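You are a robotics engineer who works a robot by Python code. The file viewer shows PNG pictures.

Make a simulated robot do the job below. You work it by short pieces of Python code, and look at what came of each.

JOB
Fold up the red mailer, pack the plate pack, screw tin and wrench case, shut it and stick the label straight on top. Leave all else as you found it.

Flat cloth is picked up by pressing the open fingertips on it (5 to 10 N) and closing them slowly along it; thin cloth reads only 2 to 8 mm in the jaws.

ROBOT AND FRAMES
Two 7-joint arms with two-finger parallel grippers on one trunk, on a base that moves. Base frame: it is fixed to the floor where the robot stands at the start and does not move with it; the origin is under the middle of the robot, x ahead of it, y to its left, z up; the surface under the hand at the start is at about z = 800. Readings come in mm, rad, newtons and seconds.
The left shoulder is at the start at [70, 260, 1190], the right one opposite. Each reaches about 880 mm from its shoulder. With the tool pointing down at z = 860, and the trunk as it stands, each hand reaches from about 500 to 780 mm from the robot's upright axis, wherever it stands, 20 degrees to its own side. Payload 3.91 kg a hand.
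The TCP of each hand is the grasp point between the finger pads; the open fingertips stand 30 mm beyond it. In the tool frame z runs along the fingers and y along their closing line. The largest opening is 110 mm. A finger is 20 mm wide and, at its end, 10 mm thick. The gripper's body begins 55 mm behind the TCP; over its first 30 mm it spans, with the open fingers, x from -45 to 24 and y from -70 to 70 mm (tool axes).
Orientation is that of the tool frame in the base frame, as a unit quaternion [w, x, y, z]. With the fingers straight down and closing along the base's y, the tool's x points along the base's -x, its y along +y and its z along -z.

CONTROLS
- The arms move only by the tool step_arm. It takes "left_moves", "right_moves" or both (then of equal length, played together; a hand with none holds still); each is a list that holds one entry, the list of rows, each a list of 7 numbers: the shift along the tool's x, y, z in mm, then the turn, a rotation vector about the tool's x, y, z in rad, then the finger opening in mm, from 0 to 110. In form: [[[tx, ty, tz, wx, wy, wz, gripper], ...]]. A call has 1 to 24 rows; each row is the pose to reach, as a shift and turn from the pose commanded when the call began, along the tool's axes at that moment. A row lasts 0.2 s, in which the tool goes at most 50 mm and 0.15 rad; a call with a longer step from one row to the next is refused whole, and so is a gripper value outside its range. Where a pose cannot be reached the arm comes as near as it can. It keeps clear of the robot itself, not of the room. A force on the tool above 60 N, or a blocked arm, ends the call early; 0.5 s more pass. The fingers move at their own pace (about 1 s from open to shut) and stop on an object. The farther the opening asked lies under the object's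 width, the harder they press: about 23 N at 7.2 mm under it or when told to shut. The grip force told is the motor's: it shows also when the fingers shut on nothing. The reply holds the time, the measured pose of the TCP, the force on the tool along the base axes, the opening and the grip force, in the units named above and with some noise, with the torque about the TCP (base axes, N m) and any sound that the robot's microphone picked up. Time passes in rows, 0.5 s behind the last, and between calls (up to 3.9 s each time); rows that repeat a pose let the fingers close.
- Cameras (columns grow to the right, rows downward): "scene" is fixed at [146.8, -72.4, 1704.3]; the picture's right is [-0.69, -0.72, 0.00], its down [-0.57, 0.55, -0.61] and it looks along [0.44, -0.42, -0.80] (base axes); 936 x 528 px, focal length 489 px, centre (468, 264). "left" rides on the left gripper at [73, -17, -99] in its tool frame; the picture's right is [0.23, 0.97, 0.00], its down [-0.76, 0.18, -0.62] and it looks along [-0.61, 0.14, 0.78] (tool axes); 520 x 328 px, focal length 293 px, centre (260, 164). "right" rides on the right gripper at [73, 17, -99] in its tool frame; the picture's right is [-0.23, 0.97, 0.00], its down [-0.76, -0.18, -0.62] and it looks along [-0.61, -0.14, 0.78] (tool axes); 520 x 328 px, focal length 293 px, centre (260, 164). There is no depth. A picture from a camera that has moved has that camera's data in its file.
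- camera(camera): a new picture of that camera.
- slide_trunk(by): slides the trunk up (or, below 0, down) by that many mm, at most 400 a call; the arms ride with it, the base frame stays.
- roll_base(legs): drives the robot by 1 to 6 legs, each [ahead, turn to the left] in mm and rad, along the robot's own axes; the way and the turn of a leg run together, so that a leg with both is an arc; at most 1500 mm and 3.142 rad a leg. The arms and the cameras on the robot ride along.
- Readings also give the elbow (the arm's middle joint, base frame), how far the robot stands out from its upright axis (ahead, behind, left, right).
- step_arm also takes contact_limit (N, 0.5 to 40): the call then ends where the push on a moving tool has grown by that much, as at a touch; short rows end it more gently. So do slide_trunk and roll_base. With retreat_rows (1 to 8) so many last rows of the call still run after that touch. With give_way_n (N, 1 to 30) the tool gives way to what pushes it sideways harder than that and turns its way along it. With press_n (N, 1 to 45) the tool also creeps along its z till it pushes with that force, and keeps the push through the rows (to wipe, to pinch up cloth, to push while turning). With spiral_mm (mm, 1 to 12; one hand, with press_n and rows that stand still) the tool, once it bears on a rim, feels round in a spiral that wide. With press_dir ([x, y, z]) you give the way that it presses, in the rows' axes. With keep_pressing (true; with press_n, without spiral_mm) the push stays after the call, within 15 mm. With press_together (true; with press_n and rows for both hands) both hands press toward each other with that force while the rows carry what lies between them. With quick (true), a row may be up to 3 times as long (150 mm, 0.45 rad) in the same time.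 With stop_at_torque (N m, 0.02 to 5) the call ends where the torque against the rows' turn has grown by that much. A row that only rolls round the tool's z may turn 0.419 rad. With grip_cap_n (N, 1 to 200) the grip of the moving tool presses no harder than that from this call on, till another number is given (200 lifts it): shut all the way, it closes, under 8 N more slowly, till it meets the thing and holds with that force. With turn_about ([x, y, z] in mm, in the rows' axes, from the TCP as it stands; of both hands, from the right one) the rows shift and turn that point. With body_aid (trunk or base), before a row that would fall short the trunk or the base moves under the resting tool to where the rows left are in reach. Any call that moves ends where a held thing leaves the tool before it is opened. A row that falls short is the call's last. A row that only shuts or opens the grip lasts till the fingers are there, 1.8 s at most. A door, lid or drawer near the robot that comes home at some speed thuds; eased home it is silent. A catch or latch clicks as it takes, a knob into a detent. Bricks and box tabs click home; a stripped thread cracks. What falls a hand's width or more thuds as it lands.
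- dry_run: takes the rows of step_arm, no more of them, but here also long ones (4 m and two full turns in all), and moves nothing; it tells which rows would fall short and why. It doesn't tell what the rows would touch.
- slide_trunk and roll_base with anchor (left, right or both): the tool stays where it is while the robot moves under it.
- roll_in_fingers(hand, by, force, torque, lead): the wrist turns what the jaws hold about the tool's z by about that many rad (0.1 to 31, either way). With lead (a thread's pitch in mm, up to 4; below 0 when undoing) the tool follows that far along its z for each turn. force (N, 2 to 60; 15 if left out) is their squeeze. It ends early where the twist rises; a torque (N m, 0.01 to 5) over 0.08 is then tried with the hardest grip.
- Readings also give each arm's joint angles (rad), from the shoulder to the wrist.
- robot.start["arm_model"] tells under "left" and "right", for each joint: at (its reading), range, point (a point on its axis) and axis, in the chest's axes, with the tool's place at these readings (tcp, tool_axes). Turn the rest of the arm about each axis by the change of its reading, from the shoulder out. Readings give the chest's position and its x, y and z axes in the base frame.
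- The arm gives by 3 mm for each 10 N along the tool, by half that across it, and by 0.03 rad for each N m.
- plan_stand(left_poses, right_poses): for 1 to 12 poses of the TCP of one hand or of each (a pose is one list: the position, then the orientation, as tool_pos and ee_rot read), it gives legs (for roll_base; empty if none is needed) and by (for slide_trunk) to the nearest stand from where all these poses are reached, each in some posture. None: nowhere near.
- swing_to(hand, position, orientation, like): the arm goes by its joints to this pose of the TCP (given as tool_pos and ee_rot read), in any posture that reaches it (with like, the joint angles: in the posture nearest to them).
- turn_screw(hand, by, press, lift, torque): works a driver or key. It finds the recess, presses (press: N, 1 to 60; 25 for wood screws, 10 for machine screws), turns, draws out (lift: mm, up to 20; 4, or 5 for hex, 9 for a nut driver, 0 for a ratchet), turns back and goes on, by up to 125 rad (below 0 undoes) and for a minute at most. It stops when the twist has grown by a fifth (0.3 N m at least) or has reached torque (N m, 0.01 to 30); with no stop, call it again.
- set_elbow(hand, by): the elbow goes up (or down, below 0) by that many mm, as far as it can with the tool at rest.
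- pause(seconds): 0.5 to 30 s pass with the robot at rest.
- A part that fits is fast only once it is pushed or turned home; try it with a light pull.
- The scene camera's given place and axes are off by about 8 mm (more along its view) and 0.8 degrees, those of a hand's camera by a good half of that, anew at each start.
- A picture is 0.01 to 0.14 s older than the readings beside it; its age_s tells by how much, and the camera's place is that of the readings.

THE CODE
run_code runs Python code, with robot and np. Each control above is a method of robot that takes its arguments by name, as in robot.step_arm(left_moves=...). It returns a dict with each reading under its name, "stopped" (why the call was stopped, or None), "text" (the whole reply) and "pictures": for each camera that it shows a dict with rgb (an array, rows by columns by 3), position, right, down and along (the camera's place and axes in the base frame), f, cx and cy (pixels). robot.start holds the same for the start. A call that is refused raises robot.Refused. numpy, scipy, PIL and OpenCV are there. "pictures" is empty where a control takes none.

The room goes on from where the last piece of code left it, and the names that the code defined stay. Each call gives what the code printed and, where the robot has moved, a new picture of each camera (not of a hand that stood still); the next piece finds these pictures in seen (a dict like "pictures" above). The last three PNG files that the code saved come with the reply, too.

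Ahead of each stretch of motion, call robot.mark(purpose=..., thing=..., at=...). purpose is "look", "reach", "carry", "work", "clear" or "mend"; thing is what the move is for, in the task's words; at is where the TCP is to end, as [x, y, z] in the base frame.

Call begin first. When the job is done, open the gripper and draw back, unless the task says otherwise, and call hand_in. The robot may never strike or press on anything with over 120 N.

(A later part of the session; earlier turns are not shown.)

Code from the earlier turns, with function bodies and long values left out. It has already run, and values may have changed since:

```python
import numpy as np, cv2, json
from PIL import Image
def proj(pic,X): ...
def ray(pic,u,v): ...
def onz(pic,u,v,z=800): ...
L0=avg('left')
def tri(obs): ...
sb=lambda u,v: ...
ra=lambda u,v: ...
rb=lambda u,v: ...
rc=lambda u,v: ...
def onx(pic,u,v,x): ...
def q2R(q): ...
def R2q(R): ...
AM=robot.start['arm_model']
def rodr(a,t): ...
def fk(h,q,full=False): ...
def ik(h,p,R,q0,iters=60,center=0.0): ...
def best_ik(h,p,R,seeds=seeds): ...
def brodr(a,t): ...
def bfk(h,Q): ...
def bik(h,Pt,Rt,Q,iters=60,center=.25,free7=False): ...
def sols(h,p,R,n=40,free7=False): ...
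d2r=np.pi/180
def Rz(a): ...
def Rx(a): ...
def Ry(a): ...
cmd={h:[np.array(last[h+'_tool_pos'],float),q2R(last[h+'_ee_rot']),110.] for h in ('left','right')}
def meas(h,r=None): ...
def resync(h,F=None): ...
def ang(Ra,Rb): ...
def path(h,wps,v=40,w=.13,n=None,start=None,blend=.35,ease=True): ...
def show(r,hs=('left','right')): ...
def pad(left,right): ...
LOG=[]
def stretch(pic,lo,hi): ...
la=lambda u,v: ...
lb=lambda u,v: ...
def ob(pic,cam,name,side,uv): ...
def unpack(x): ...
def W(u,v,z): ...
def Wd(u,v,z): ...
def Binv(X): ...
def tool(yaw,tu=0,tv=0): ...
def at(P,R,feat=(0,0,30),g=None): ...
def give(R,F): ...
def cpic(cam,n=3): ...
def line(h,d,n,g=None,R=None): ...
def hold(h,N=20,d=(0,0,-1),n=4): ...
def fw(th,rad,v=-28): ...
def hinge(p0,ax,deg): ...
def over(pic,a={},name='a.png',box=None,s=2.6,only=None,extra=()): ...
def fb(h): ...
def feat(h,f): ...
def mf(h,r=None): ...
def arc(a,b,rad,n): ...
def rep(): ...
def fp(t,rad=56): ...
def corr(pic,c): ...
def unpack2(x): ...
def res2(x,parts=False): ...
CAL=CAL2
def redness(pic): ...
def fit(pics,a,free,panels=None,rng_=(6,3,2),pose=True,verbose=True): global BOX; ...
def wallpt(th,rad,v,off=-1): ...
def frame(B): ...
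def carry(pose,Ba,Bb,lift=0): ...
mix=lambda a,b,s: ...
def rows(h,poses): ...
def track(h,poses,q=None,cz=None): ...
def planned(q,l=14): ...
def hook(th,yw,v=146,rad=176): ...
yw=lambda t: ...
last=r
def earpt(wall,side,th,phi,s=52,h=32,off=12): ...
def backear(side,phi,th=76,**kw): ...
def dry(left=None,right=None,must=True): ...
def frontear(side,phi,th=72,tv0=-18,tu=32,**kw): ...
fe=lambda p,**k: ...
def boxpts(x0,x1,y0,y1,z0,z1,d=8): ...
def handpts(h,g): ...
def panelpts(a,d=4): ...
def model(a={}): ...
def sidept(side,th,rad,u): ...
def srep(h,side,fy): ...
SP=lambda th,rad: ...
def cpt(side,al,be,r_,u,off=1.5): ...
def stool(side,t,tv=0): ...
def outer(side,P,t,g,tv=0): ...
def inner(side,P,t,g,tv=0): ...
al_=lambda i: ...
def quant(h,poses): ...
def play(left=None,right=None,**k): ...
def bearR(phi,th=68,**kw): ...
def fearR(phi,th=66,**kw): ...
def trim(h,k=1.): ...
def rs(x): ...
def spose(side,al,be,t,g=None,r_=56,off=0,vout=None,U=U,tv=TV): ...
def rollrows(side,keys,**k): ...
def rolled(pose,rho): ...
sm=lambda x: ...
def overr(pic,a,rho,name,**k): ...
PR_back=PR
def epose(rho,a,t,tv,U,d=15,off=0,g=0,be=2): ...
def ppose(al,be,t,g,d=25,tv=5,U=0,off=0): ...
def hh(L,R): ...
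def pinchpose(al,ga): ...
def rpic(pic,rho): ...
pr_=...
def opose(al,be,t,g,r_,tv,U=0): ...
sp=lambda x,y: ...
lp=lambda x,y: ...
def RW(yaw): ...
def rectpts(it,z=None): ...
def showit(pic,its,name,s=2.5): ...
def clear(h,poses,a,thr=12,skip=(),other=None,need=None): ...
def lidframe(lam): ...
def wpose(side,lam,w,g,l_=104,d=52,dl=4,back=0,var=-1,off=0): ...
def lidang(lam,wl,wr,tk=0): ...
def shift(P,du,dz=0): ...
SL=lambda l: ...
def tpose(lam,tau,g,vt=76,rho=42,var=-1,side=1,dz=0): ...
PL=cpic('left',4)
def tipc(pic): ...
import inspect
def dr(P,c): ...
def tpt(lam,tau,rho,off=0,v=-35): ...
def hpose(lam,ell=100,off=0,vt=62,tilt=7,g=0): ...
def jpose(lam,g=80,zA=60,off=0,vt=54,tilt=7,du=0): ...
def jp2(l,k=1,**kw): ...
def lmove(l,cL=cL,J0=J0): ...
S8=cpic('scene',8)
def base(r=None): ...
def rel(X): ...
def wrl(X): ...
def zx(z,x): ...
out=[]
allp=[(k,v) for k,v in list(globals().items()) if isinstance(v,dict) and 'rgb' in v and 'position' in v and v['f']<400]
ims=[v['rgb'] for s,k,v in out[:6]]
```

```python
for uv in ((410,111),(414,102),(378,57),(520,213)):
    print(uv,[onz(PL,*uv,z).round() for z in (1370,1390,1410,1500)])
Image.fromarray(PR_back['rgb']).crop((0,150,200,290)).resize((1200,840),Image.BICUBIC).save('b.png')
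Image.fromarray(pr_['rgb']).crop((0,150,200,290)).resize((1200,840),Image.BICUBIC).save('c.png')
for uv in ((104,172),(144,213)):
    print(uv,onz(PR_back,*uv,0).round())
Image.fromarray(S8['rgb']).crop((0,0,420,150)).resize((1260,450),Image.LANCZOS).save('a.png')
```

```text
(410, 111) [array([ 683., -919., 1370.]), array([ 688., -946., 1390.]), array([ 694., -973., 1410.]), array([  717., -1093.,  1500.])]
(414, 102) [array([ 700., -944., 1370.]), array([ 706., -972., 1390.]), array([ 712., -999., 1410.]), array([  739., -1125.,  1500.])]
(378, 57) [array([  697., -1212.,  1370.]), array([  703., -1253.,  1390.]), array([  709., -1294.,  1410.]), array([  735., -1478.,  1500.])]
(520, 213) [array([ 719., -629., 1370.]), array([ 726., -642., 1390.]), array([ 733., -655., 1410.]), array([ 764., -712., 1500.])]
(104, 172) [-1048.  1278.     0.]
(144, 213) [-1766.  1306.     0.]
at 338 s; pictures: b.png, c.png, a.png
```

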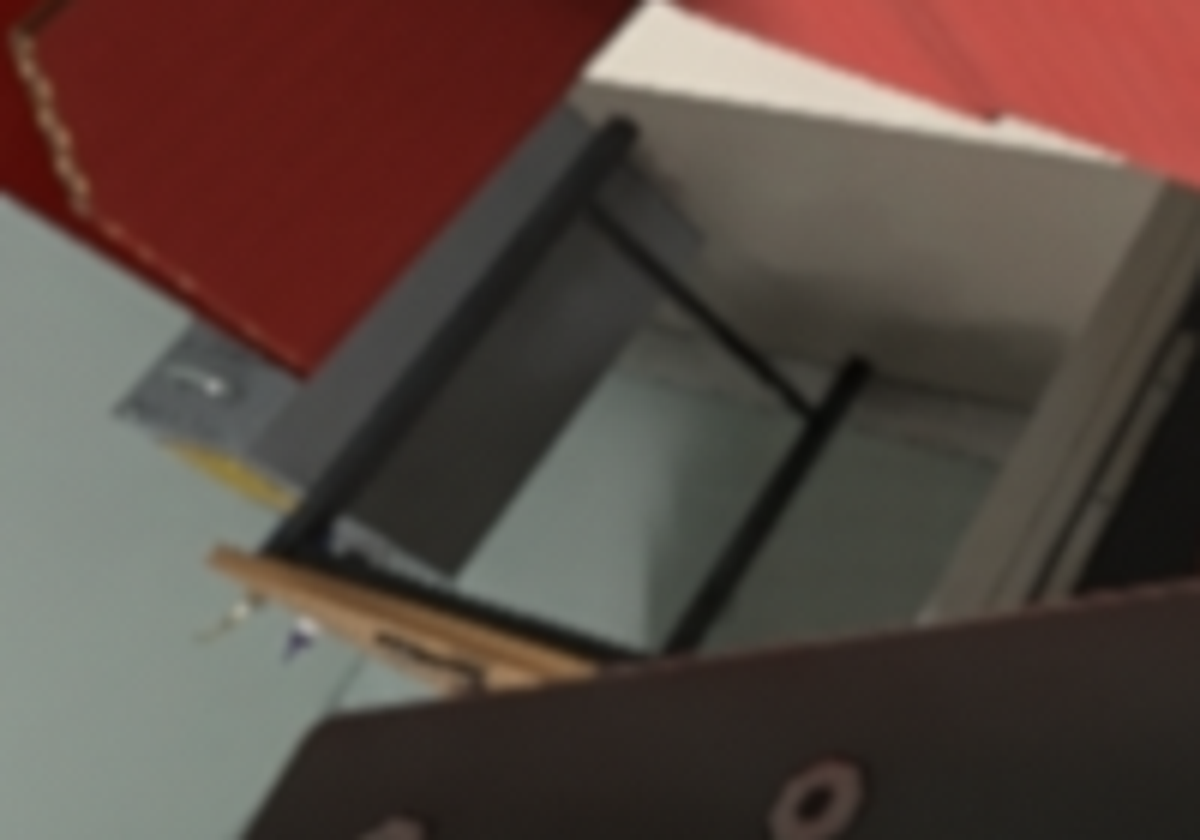

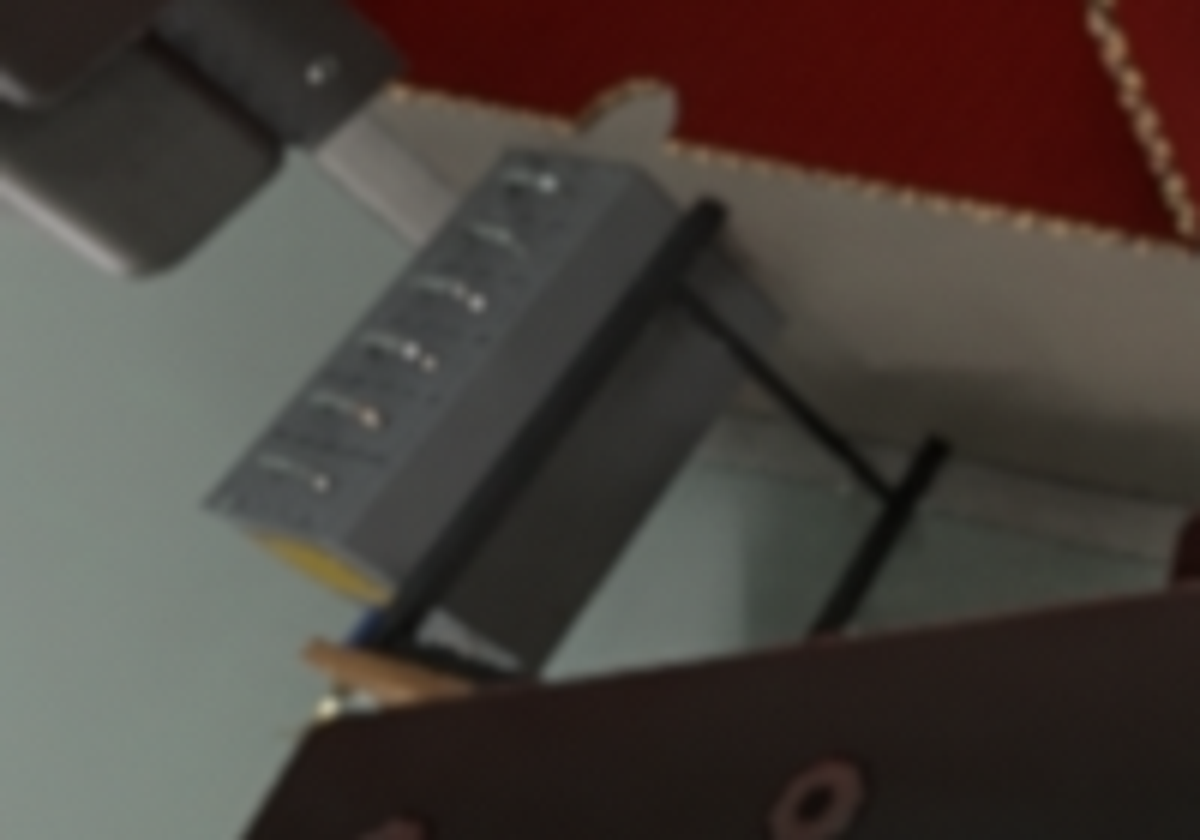

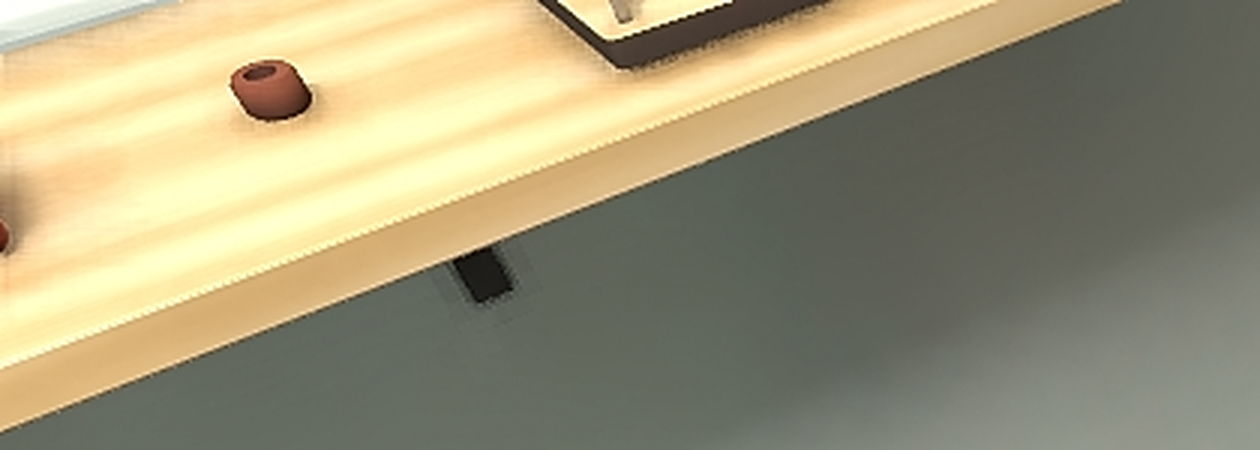

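```python
LT=path('left',[(wrl((590,60,1090)),zx((0,-1,-.05),(0,0,1)),None)],v=35)
RT=path('right',[(wrl((480,-150,1030)),None,None)],n=len(LT))
tr=track('left',LT); print([round(float(x[1]),2) for x in tr],rel(tr[-1][2][3]).round())
tr=track('right',RT); print([round(float(x[1]),2) for x in tr],rel(tr[-1][2][3]).round())
hh(LT,RT); dry(LT,RT)
robot.mark(purpose='clear',thing='red mailer (shut)',at=list(map(float,LT[-1][0])))
r=play(LT,RT)
S6=cpic('scene',6); L6=cpic('left',4); R6=cpic('right',4)
Image.fromarray(L6['rgb']).resize((1300,820),Image.LANCZOS).save('a.png')
print(last['stands out'])
```

```text
[0.45, 0.46, 0.48, 0.5, 0.52, 0.54, 0.56] [ 394.  463. 1196.]
[0.4, 0.38, 0.36, 0.33, 0.32, 0.3, 0.3] [ 373. -416. 1367.]
hand to hand [120, 117, 116, 120, 126, 133, 137]
DRY every row is in reach
t 339.5 stopped: None
  left [ 583.4 -523.2 1090.3] err [ 1.2 -2.5  0.3] 0.007 F [-0.2, 0.1, 0.5] T [0.02, -0.02, -0.02] gap 79.9 0.1 q [ 1.67  0.59 -2.16  1.55  0.54  0.62 -1.49]
  right [ 473.6 -734.3 1030.9] err [-1.6 -2.   0.9] 0.007 F [1.0, 0.0, 0.0] T [0.02, -0.02, 0.01] gap 0.0 18.3 q [ 2.14  0.49 -2.07  2.21 -0.95 -0.01  0.18]
   left joints allow a turn about the tool's z of : [1.571, -5.411]
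   right joints allow a turn about the tool's z of : [2.793, -3.142]
[647.0, 284.0, 534.0, 488.0]
at 339 s; pictures: scene, right, left, a.png
```

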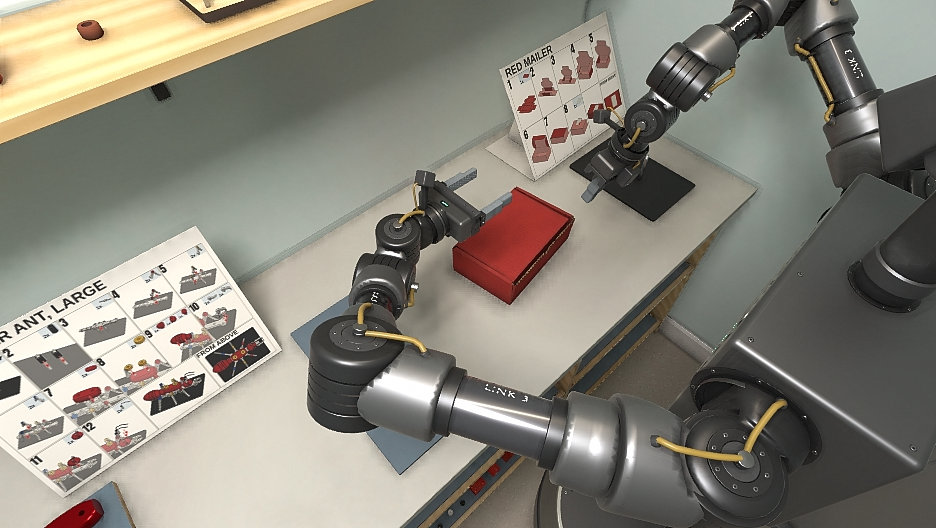

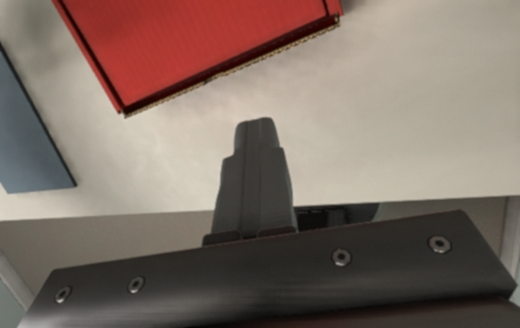

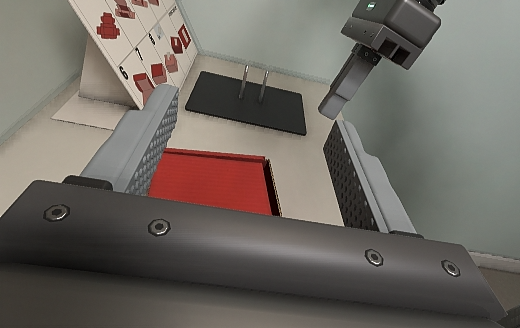

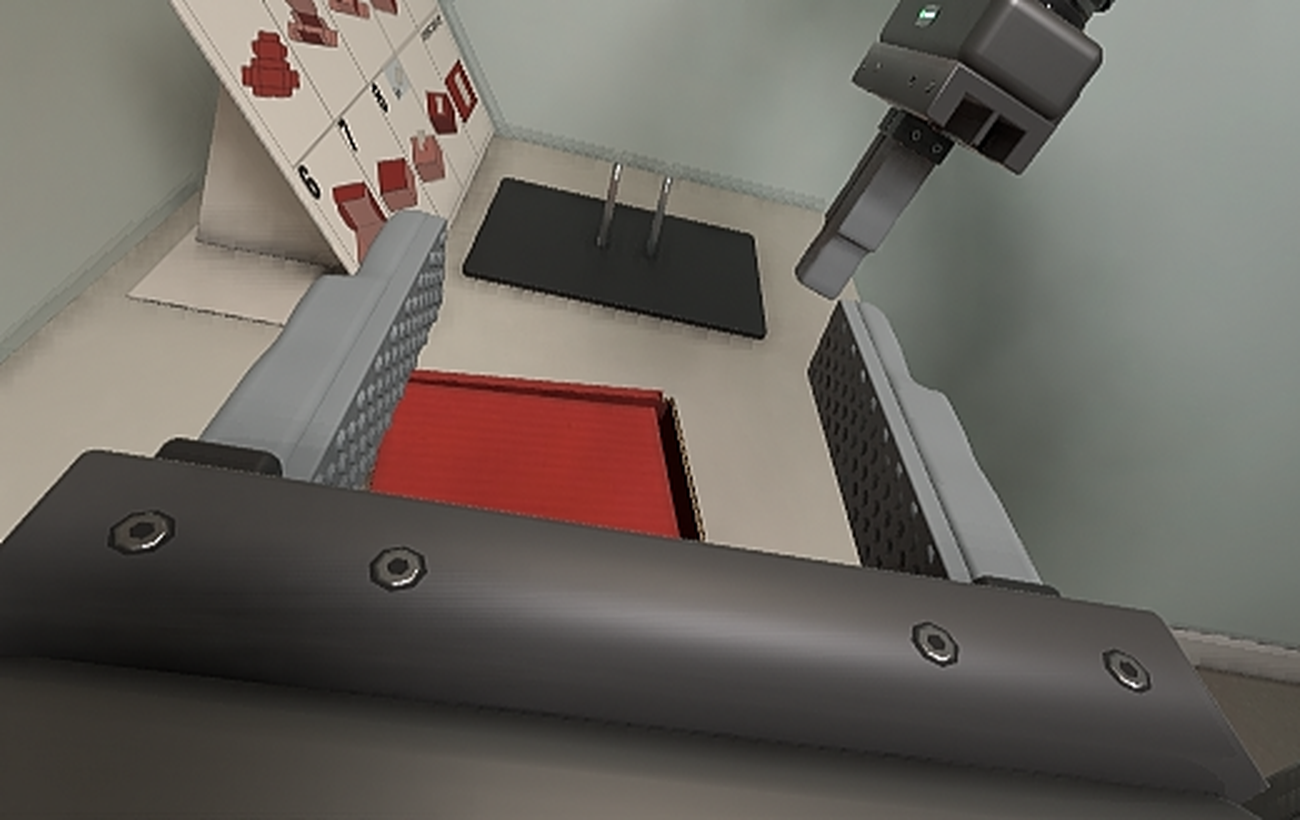

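```python
def drive(legs,**k):
    global last
    b0=base(); c0={h:(rel(cmd[h][0]),Rz(-b0[2]/d2r)@cmd[h][1]) for h in cmd}
    r=robot.roll_base(legs=legs,**k); last=r; LOG.append(r); b=base()
    for h in cmd:
        if k.get('anchor') not in (h,'both'): cmd[h][0]=wrl(c0[h][0]); cmd[h][1]=Rz(b[2]/d2r)@c0[h][1]
    show(r); print(b,r['stands out']); return r
robot.mark(purpose='reach',thing='label',at=[143.,400.,1030.])
r=drive([[0,1.565],[500,0]])
L7=cpic('left',4); R7=cpic('right',4)
Image.fromarray(L7['rgb']).resize((1300,820),Image.LANCZOS).save('a.png')
```

```text
t 346.8 stopped: None
  left [-141.3  512.2 1089.8] err [-1.9 -0.2 -0.2] 0.009 F [0.1, -0.1, 0.1] T [0.01, 0.0, -0.02] gap 79.9 0.0 q [ 1.67  0.59 -2.16  1.55  0.53  0.63 -1.49]
  right [  75.9  415.6 1030. ] err [-1.8 -1.6  0. ] 0.015 F [-0.5, -0.6, -1.2] T [-0.03, 0.02, -0.03] gap 0.0 18.5 q [ 2.14  0.49 -2.07  2.21 -0.95 -0.    0.18]
[-38.7  -72.     1.64] [648.0, 284.0, 534.0, 488.0]
at 347 s; pictures: scene, right, left, a.png
```

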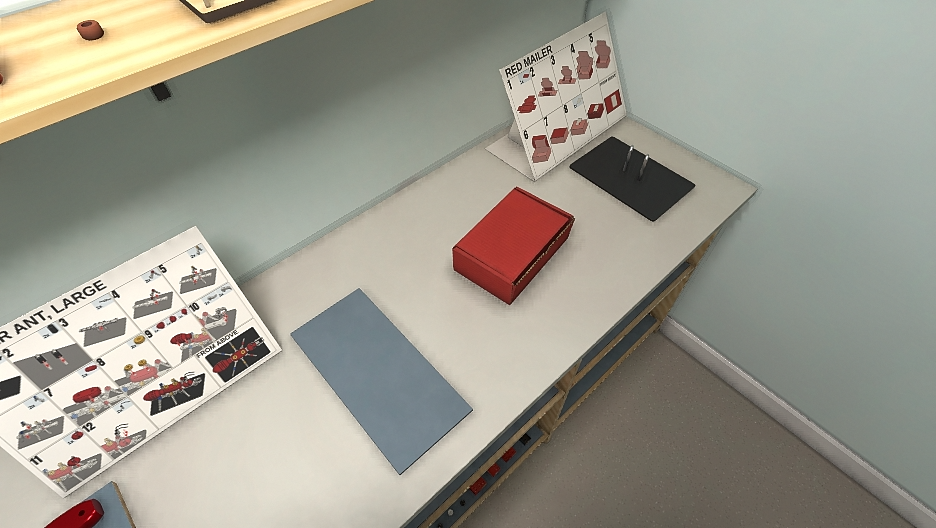

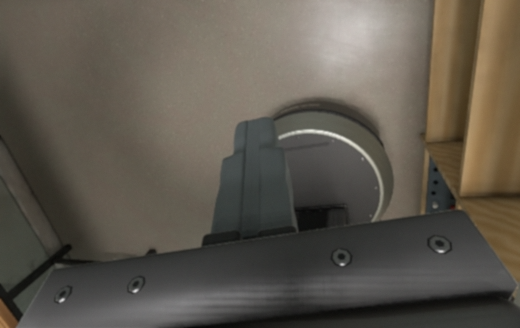

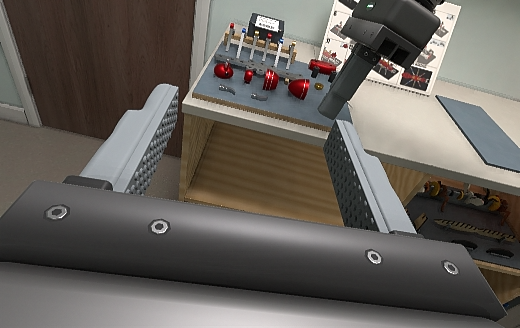

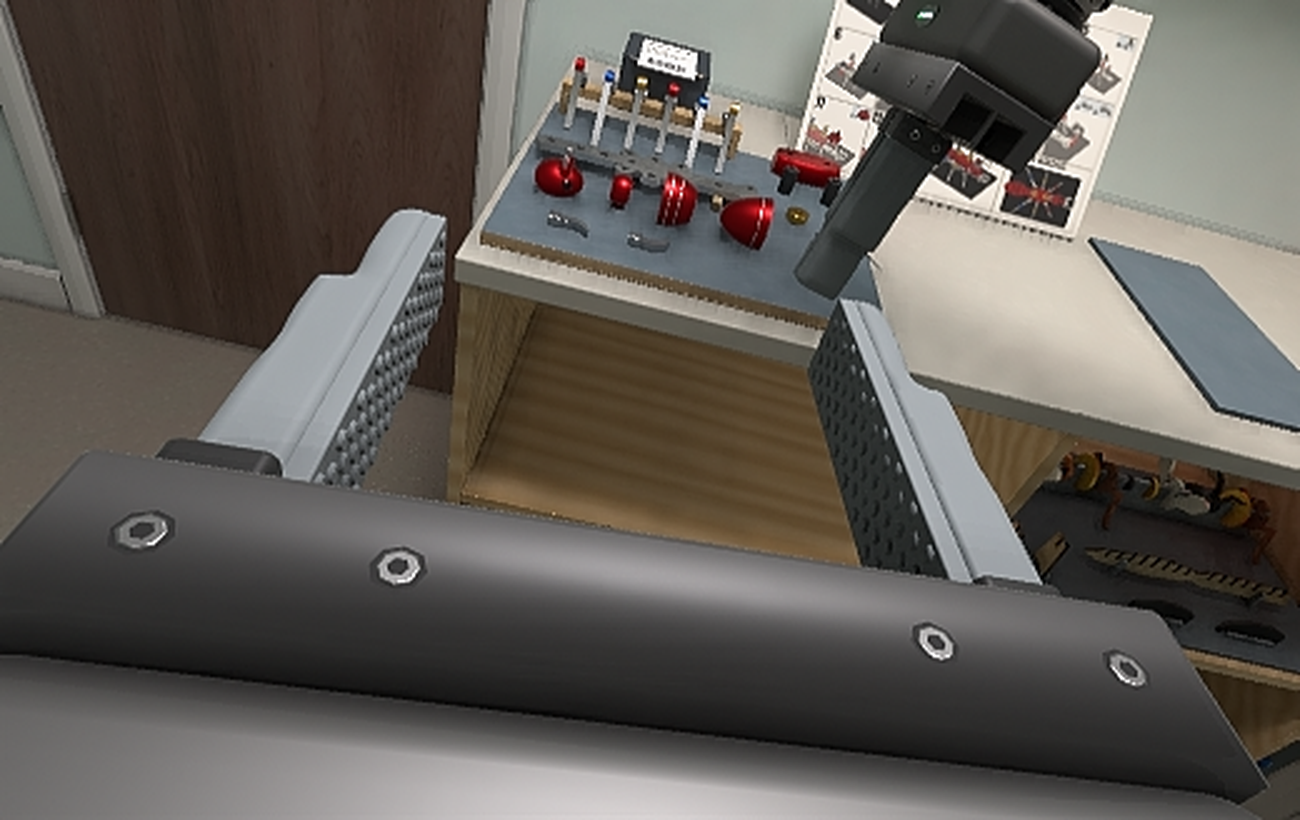

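```python
L7=cpic('left',12)
Image.fromarray(L7['rgb']).crop((215,0,315,75)).resize((1200,900),Image.BICUBIC).save('a.png')
L0c=corr(L0,CAL['left'])
Image.fromarray(L0['rgb']).crop((460,228,520,328)).resize((600,1000),Image.BICUBIC).save('b.png')
print(L7['position'],L7['along'])
for nm,uv in dict(table_fl=(183,103),tray_fl=(193,93),tray_fr=(331,124)).items(): print(nm,onz(L7,*uv,800).round(),onz(L7,*uv,812).round())
for z in (850,880,900,920): print(z,[onz(L7,*uv,z).round() for uv in ((257.5,15.5),(279,21.5),(277.5,32),(255,26))])
S7=cpic('scene',8)
```

```text
[-241.22046403  520.68586845 1171.2606304 ] [ 0.75123252 -0.09951623 -0.65249231]
table_fl [327. 653. 800.] [309. 648. 812.]
tray_fl [379. 643. 800.] [359. 639. 812.]
tray_fr [391. 297. 800.] [371. 304. 812.]
850 [array([942., 543., 850.]), array([941., 460., 850.]), array([817., 462., 850.]), array([815., 542., 850.])]
880 [array([831., 541., 880.]), array([831., 466., 880.]), array([718., 468., 880.]), array([717., 540., 880.])]
900 [array([758., 540., 900.]), array([757., 469., 900.]), array([652., 471., 900.]), array([651., 538., 900.])]
920 [array([684., 538., 920.]), array([683., 473., 920.]), array([586., 475., 920.]), array([585., 537., 920.])]
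at 347 s; pictures: a.png, b.png
```

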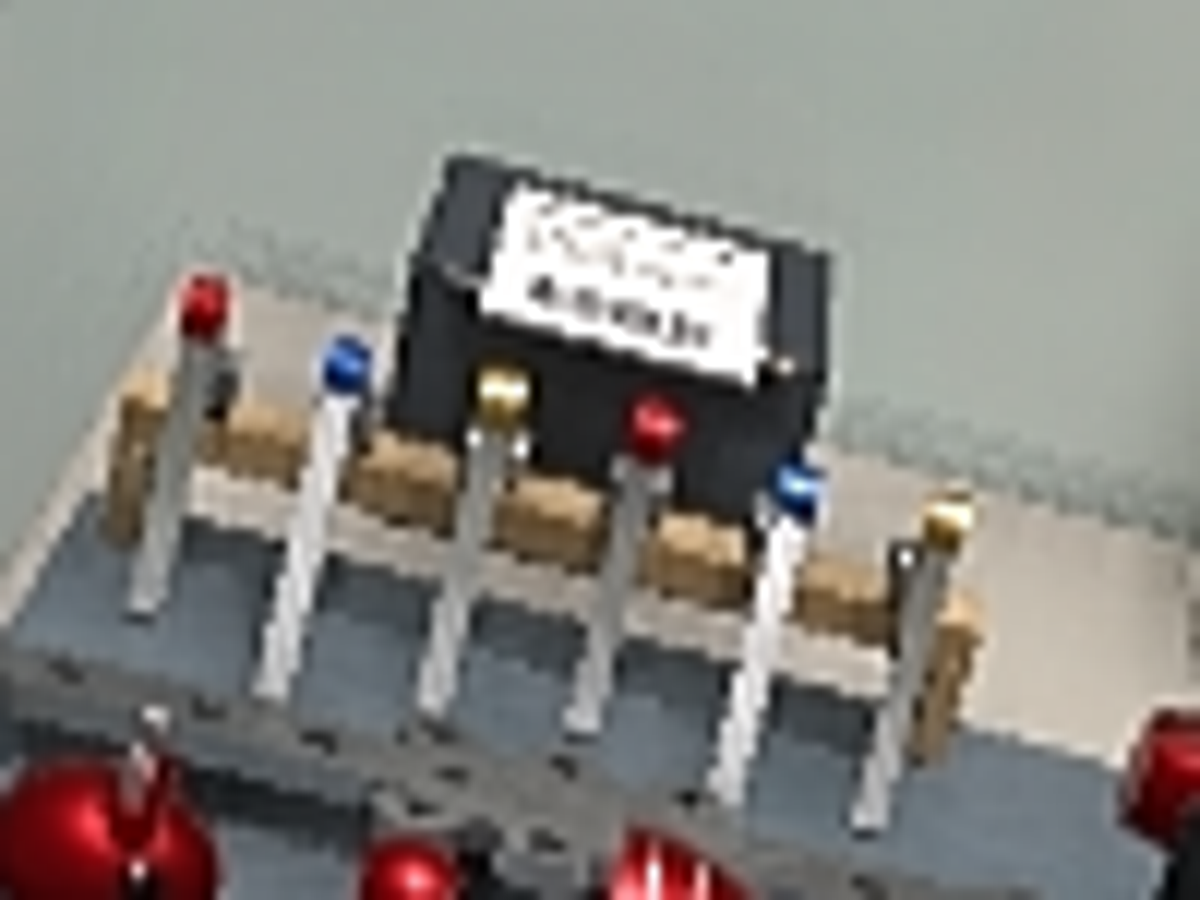

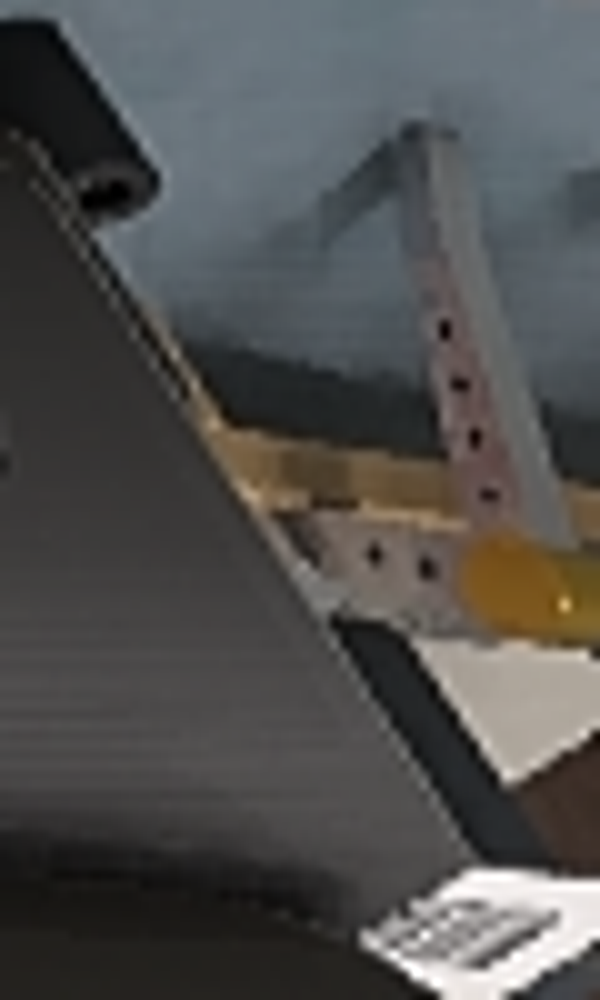

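```python
z7=lambda x,y:(215+x/12,y/12)
X,e=tri([(L0c,(526.5,316.8)),(L7,z7(478,310))]); print('front-left',X.round(1),e)
zl=X[2]
for nm,q in dict(fl=(478,310),fr=(755,390),br=(772,255),bl=(517,180),blk_bl=(448,150),blk_br=(835,252),blk_fl=(410,255),blk_fr=(830,380),bar_l=(440,268),bar_r=(800,372)).items(): print(nm,onz(L7,*z7(*q),zl).round())
# rightmost leg knob
Xk,e=tri([(L0c,(460+52/1,228+58.5)),(L7,z7(950,520))]); print('knob',Xk.round(),e)
Xf,e=tri([(L0c,(460+43,228+12.5)),(L7,z7(870,830))]); print('foot',Xf.round(),e)
for q in ((205,305),(347,365),(503,398),(657,430),(797,492),(950,520)): print(onz(L7,*z7(*q),Xk[2]).round())
```

```text
front-left [759.2 541.6 870.7] [array([-1. , -1.8]), array([ 0.1, -1.1])]
fl [748. 541. 871.]
fr [745. 465. 871.]
br [869. 463. 871.]
bl [873. 540. 871.]
blk_bl [884. 562. 871.]
blk_br [889. 444. 871.]
blk_fl [778. 562. 871.]
blk_fr [770. 444. 871.]
bar_l [774. 554. 871.]
bar_r [770. 453. 871.]
knob [658. 415. 880.] [array([-0.3, -0.6]), array([ 0. , -0.3])]
foot [622. 415. 815.] [array([-0.5, -0.9]), array([-0. , -0.6])]
[665. 604. 880.]
[650. 567. 880.]
[656. 529. 880.]
[663. 490. 880.]
[646. 454. 880.]
[655. 415. 880.]
at 347 s; pictures: none, as the robot has not moved
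```

```python
def trackb(h,poses,b,q=None,cz=1200):
    q=np.array(last[h+'_joint angles']) if q is None else q
    cp=np.array([b[0],b[1],cz]); CA=Rz(b[2]/d2r); out=[]
    for p,R,g in poses:
        Q,mg,pts_=bik(h,(CA.T@(p-cp))[None],(CA.T@R)[None],q[None],iters=14,center=.1); q=Q[0]; out.append((q,mg[0],pts_[0]@CA.T+cp))
    return out
print(RW(0), last['chest position'])
b0=base()
for by in (100,200,280,360,440):
    b=np.array([-55,by,1.571]); D=Rz((b[2]-b0[2])/d2r)
    st_=[np.r_[b[:2],0]+D@(cmd['right'][0]-np.r_[b0[:2],0]),D@cmd['right'][1],0]
    P_=path('right',[((690,503,1020),RW(0),95),((760,503,900),RW(0),95),((800,503,900),RW(0),95)],start=st_,v=40)
    tr=trackb('right',P_,b); print(by,len(P_),[round(float(x[1]),2) for x in tr][::2],tr[-1][2][3].round(),tr[-1][0].round(2))
```

```text
[[-1.  0.  0.]
 [ 0.  1.  0.]
 [ 0.  0. -1.]] [-41.6, -72.1, 1200.1]
100 22 [0.29, 0.27, 0.31, 0.27, 0.14, 0.03, 0.0, -1.0, -1.0, -1.0, -1.0] [ 551.  291. 1103.] [ 1.07  1.2  -2.57  0.03  0.75  1.41 -2.05]
200 22 [0.29, 0.22, 0.21, 0.23, 0.05, -1.0, -1.0, -1.0, -1.0, -1.0, -1.0] [ 582.  310. 1200.] [ 2.27  1.53 -2.57  1.38 -1.2  -0.11 -3.  ]
280 23 [0.28, 0.19, 0.13, 0.13, 0.01, -1.0, -1.0, -1.0, -1.0, -1.0, -1.0, -1.0] [ 573.  361. 1291.] [ 0.17  1.85 -0.58  1.54 -1.01  0.17 -3.  ]
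360 24 [0.28, 0.15, 0.06, 0.03, 0.0, -1.0, -1.0, -1.0, -1.0, -1.0, -1.0, -1.0] [ 567.  475. 1305.] [ 2.97  1.32 -2.57  2.51 -1.47  0.28 -1.76]
440 25 [0.27, 0.13, 0.01, -1.0, -1.0, -1.0, -1.0, -1.0, -1.0, -1.0, -1.0, -1.0, -1.0] [ 555.  560. 1338.] [ 2.97  1.22 -2.57  2.51 -1.47  0.53 -2.03]
at 347 s; pictures: none, as the robot has not moved
```

```python
def carry(h,b):
    D=Rz((b[2]-b0[2])/d2r); return [np.r_[b[:2],0]+D@(cmd[h][0]-np.r_[b0[:2],0]),D@cmd[h][1],cmd[h][2]]
for hd,bx,bys in ((90,-55,(120,200,280)),(70,-30,(250,350,450)),(50,-20,(350,450,550)),(30,-10,(500,600,700))):
  for by in bys:
    b=np.array([bx,by,hd*d2r]); s=f'{hd} {by}: '
    for nm,Rt in (('away0',RW(180)),('away20',Ry(-20)@RW(180)),('near',RW(0))):
        P_=path('right',[(np.array([740,503,1000.]),Rt,95),(np.array([760,503,900.]),Rt,95)],start=carry('right',b),v=50,w=.2)
        tr=trackb('right',P_,b); s+=f' | {nm} min {min(float(x[1]) for x in tr):.2f} end {float(tr[-1][1]):.2f} {tr[-1][0].round(1)}'
    print(s)
```

```text
90 120:  | away0 min -1.00 end 0.05 [ 1.6  1.1 -2.5  0.4 -1.1  0.8 -0.5] | away20 min -1.00 end 0.29 [ 1.8  1.3 -2.2  1.  -1.2 -0.1 -0.3] | near min -1.00 end -1.00 [ 1.9  1.2 -2.6  1.  -1.   0.3 -3. ]
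90 200:  | away0 min -1.00 end 0.15 [ 1.9  1.4 -2.3  0.8 -1.3  0.3 -0.6] | away20 min -1.00 end 0.24 [ 0.4  1.6 -0.7  1.3 -1.2 -0.2 -0.3] | near min -1.00 end -1.00 [ 2.3  1.5 -2.6  1.4 -1.4 -0.1 -3. ]
90 280:  | away0 min -1.00 end -1.00 [ 3.   1.3 -2.6  2.5 -1.5  0.3  1.2] | away20 min -1.00 end 0.56 [ 0.5  1.8 -1.1  1.5 -0.9 -0.1 -0.2] | near min -1.00 end -1.00 [ 3.   1.3 -2.6  2.5 -1.5  0.3 -1.9]
70 250:  | away0 min 0.13 end 0.27 [ 1.8  1.  -2.3  1.  -1.2  0.4 -0.4] | away20 min 0.13 end 0.31 [ 1.8  1.1 -2.2  1.4 -1.2 -0.1 -0.1] | near min -1.00 end -1.00 [ 2.   1.  -2.6  1.3 -1.   0.3 -3. ]
70 350:  | away0 min 0.00 end 0.20 [ 1.9  1.3 -2.3  1.2 -1.3  0.2 -0.4] | away20 min 0.00 end 0.24 [ 2.   1.4 -2.3  1.6 -1.2 -0.3 -0.2] | near min -1.00 end -1.00 [ 2.1  1.2 -2.6  1.6 -1.2  0.1 -3. ]
70 450:  | away0 min -1.00 end 0.04 [ 2.2  1.6 -2.4  1.3 -1.4  0.  -0.6] | away20 min -1.00 end 0.49 [ 0.2  1.8 -0.7  1.7 -1.  -0.2 -0.2] | near min -1.00 end -1.00 [ 2.8  1.5 -2.6  1.8 -1.5 -0.1 -3. ]
50 350:  | away0 min 0.25 end 0.30 [ 1.7  0.6 -2.3  0.9 -1.1  0.5 -0.4] | away20 min 0.27 end 0.37 [ 1.8  0.8 -2.2  1.3 -1.1 -0.1 -0.1] | near min -1.00 end -1.00 [ 1.9  0.6 -2.6  1.3 -0.8  0.4 -3. ]
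50 450:  | away0 min 0.19 end 0.30 [ 1.8  0.9 -2.3  1.2 -1.2  0.3 -0.4] | away20 min 0.21 end 0.36 [ 1.8  1.  -2.2  1.6 -1.1 -0.2 -0.2] | near min -1.00 end -1.00 [ 2.   0.8 -2.6  1.5 -0.9  0.2 -3. ]
50 550:  | away0 min 0.08 end 0.25 [ 1.9  1.2 -2.3  1.3 -1.2  0.2 -0.5] | away20 min 0.09 end 0.33 [ 1.9  1.3 -2.2  1.7 -1.1 -0.3 -0.4] | near min -1.00 end -1.00 [ 2.1  1.  -2.6  1.7 -1.1  0.  -3. ]
30 500:  | away0 min 0.24 end 0.27 [ 1.7  0.4 -2.3  0.8 -1.1  0.5 -0.5] | away20 min 0.33 end 0.39 [ 1.8  0.6 -2.2  1.3 -1.  -0.1 -0.3] | near min -1.00 end -1.00 [ 1.9  0.4 -2.6  1.3 -0.7  0.4 -3. ]
30 600:  | away0 min 0.26 end 0.31 [ 1.8  0.6 -2.3  1.  -1.1  0.4 -0.6] | away20 min 0.31 end 0.40 [ 1.8  0.8 -2.2  1.5 -1.  -0.1 -0.4] | near min -1.00 end -1.00 [ 2.   0.6 -2.6  1.5 -0.8  0.2 -3. ]
30 700:  | away0 min 0.21 end 0.31 [ 1.8  0.8 -2.3  1.1 -1.2  0.4 -0.8] | away20 min 0.28 end 0.42 [ 1.8  1.  -2.2  1.5 -1.  -0.1 -0.6] | near min -1.00 end -1.00 [ 2.   0.7 -2.6  1.7 -0.9  0.  -3. ]
at 347 s; pictures: none, as the robot has not moved
```

```python
robot.mark(purpose='reach',thing='label',at=[400.,700.,1030.])
r=drive([[500,-0.17],[0,-0.60]])
L8=cpic('left',6); R8=cpic('right',6)
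Image.fromarray(L8['rgb']).resize((1300,820),Image.LANCZOS).save('a.png')
Image.fromarray(R8['rgb']).resize((1300,820),Image.LANCZOS).save('b.png')
```

```text
t 351.7 stopped: None
  left [ 297.2  916.6 1090.1] err [ 0.1 -1.4  0.1] 0.006 F [-0.1, 0.5, -0.2] T [0.01, -0.01, -0.01] gap 79.9 0.0 q [ 1.67  0.59 -2.16  1.55  0.53  0.63 -1.49]
  right [ 387.7  696.  1030.4] err [-1.1 -3.4  0.4] 0.013 F [0.1, -0.9, 0.2] T [0.03, -0.02, 0.01] gap 0.0 18.4 q [ 2.14  0.49 -2.07  2.21 -0.95 -0.    0.18]
[-32.6  425.     0.88] [647.0, 284.0, 534.0, 489.0]
at 352 s; pictures: scene, right, left, a.png, b.png
```

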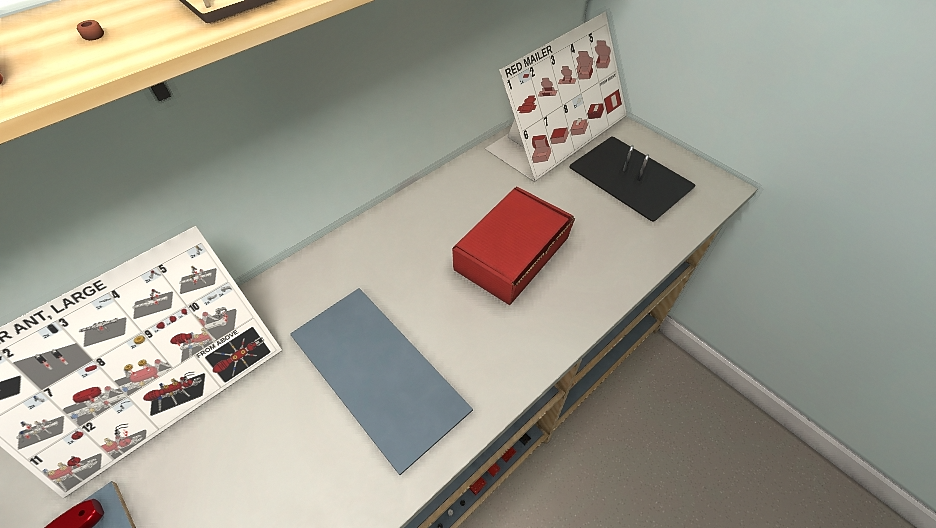

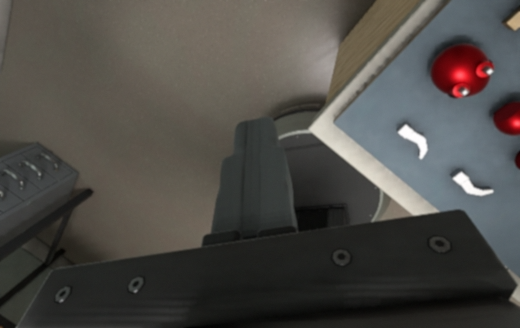

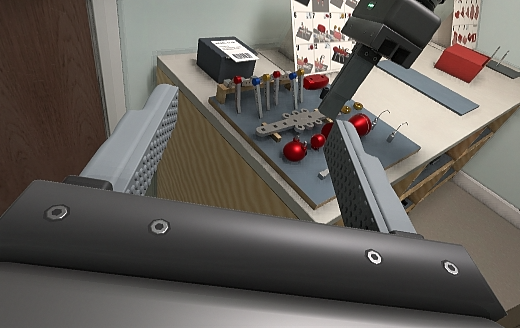

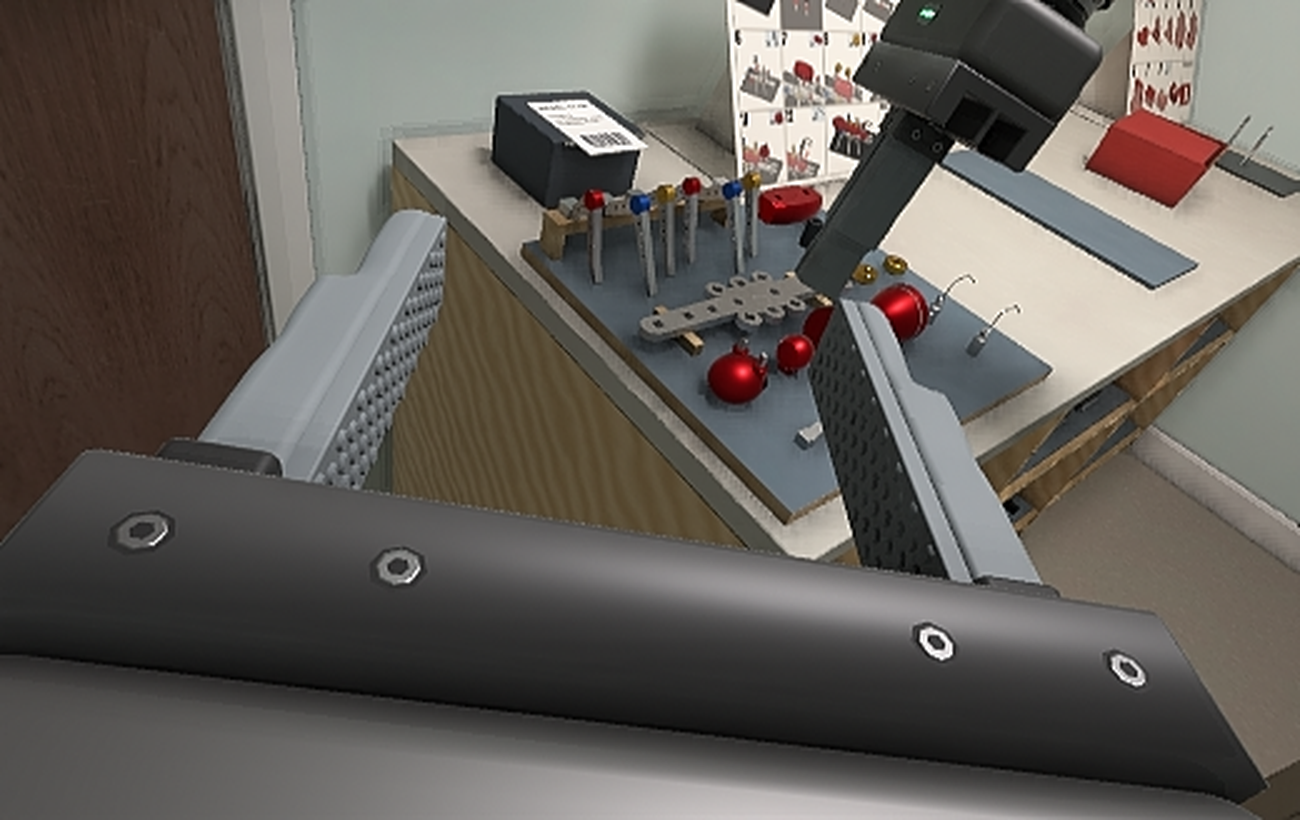

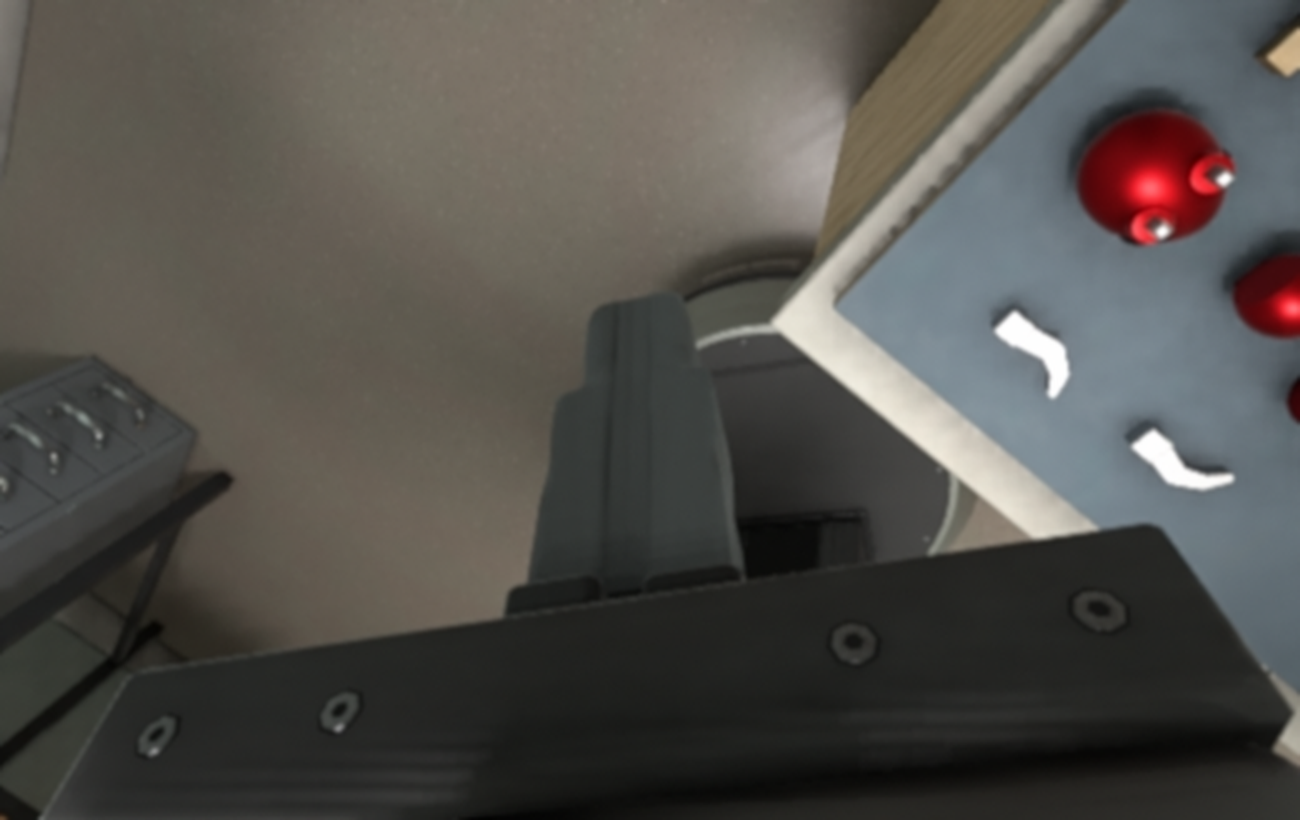

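```python
L8=cpic('left',16)
Image.fromarray(L8['rgb']).crop((190,30,290,105)).resize((1200,900),Image.BICUBIC).save('a.png')
Image.fromarray(L8['rgb']).crop((200,55,320,130)).resize((1200,750),Image.BICUBIC).save('b.png')
```

```text
at 352 s; pictures: a.png, b.png
```

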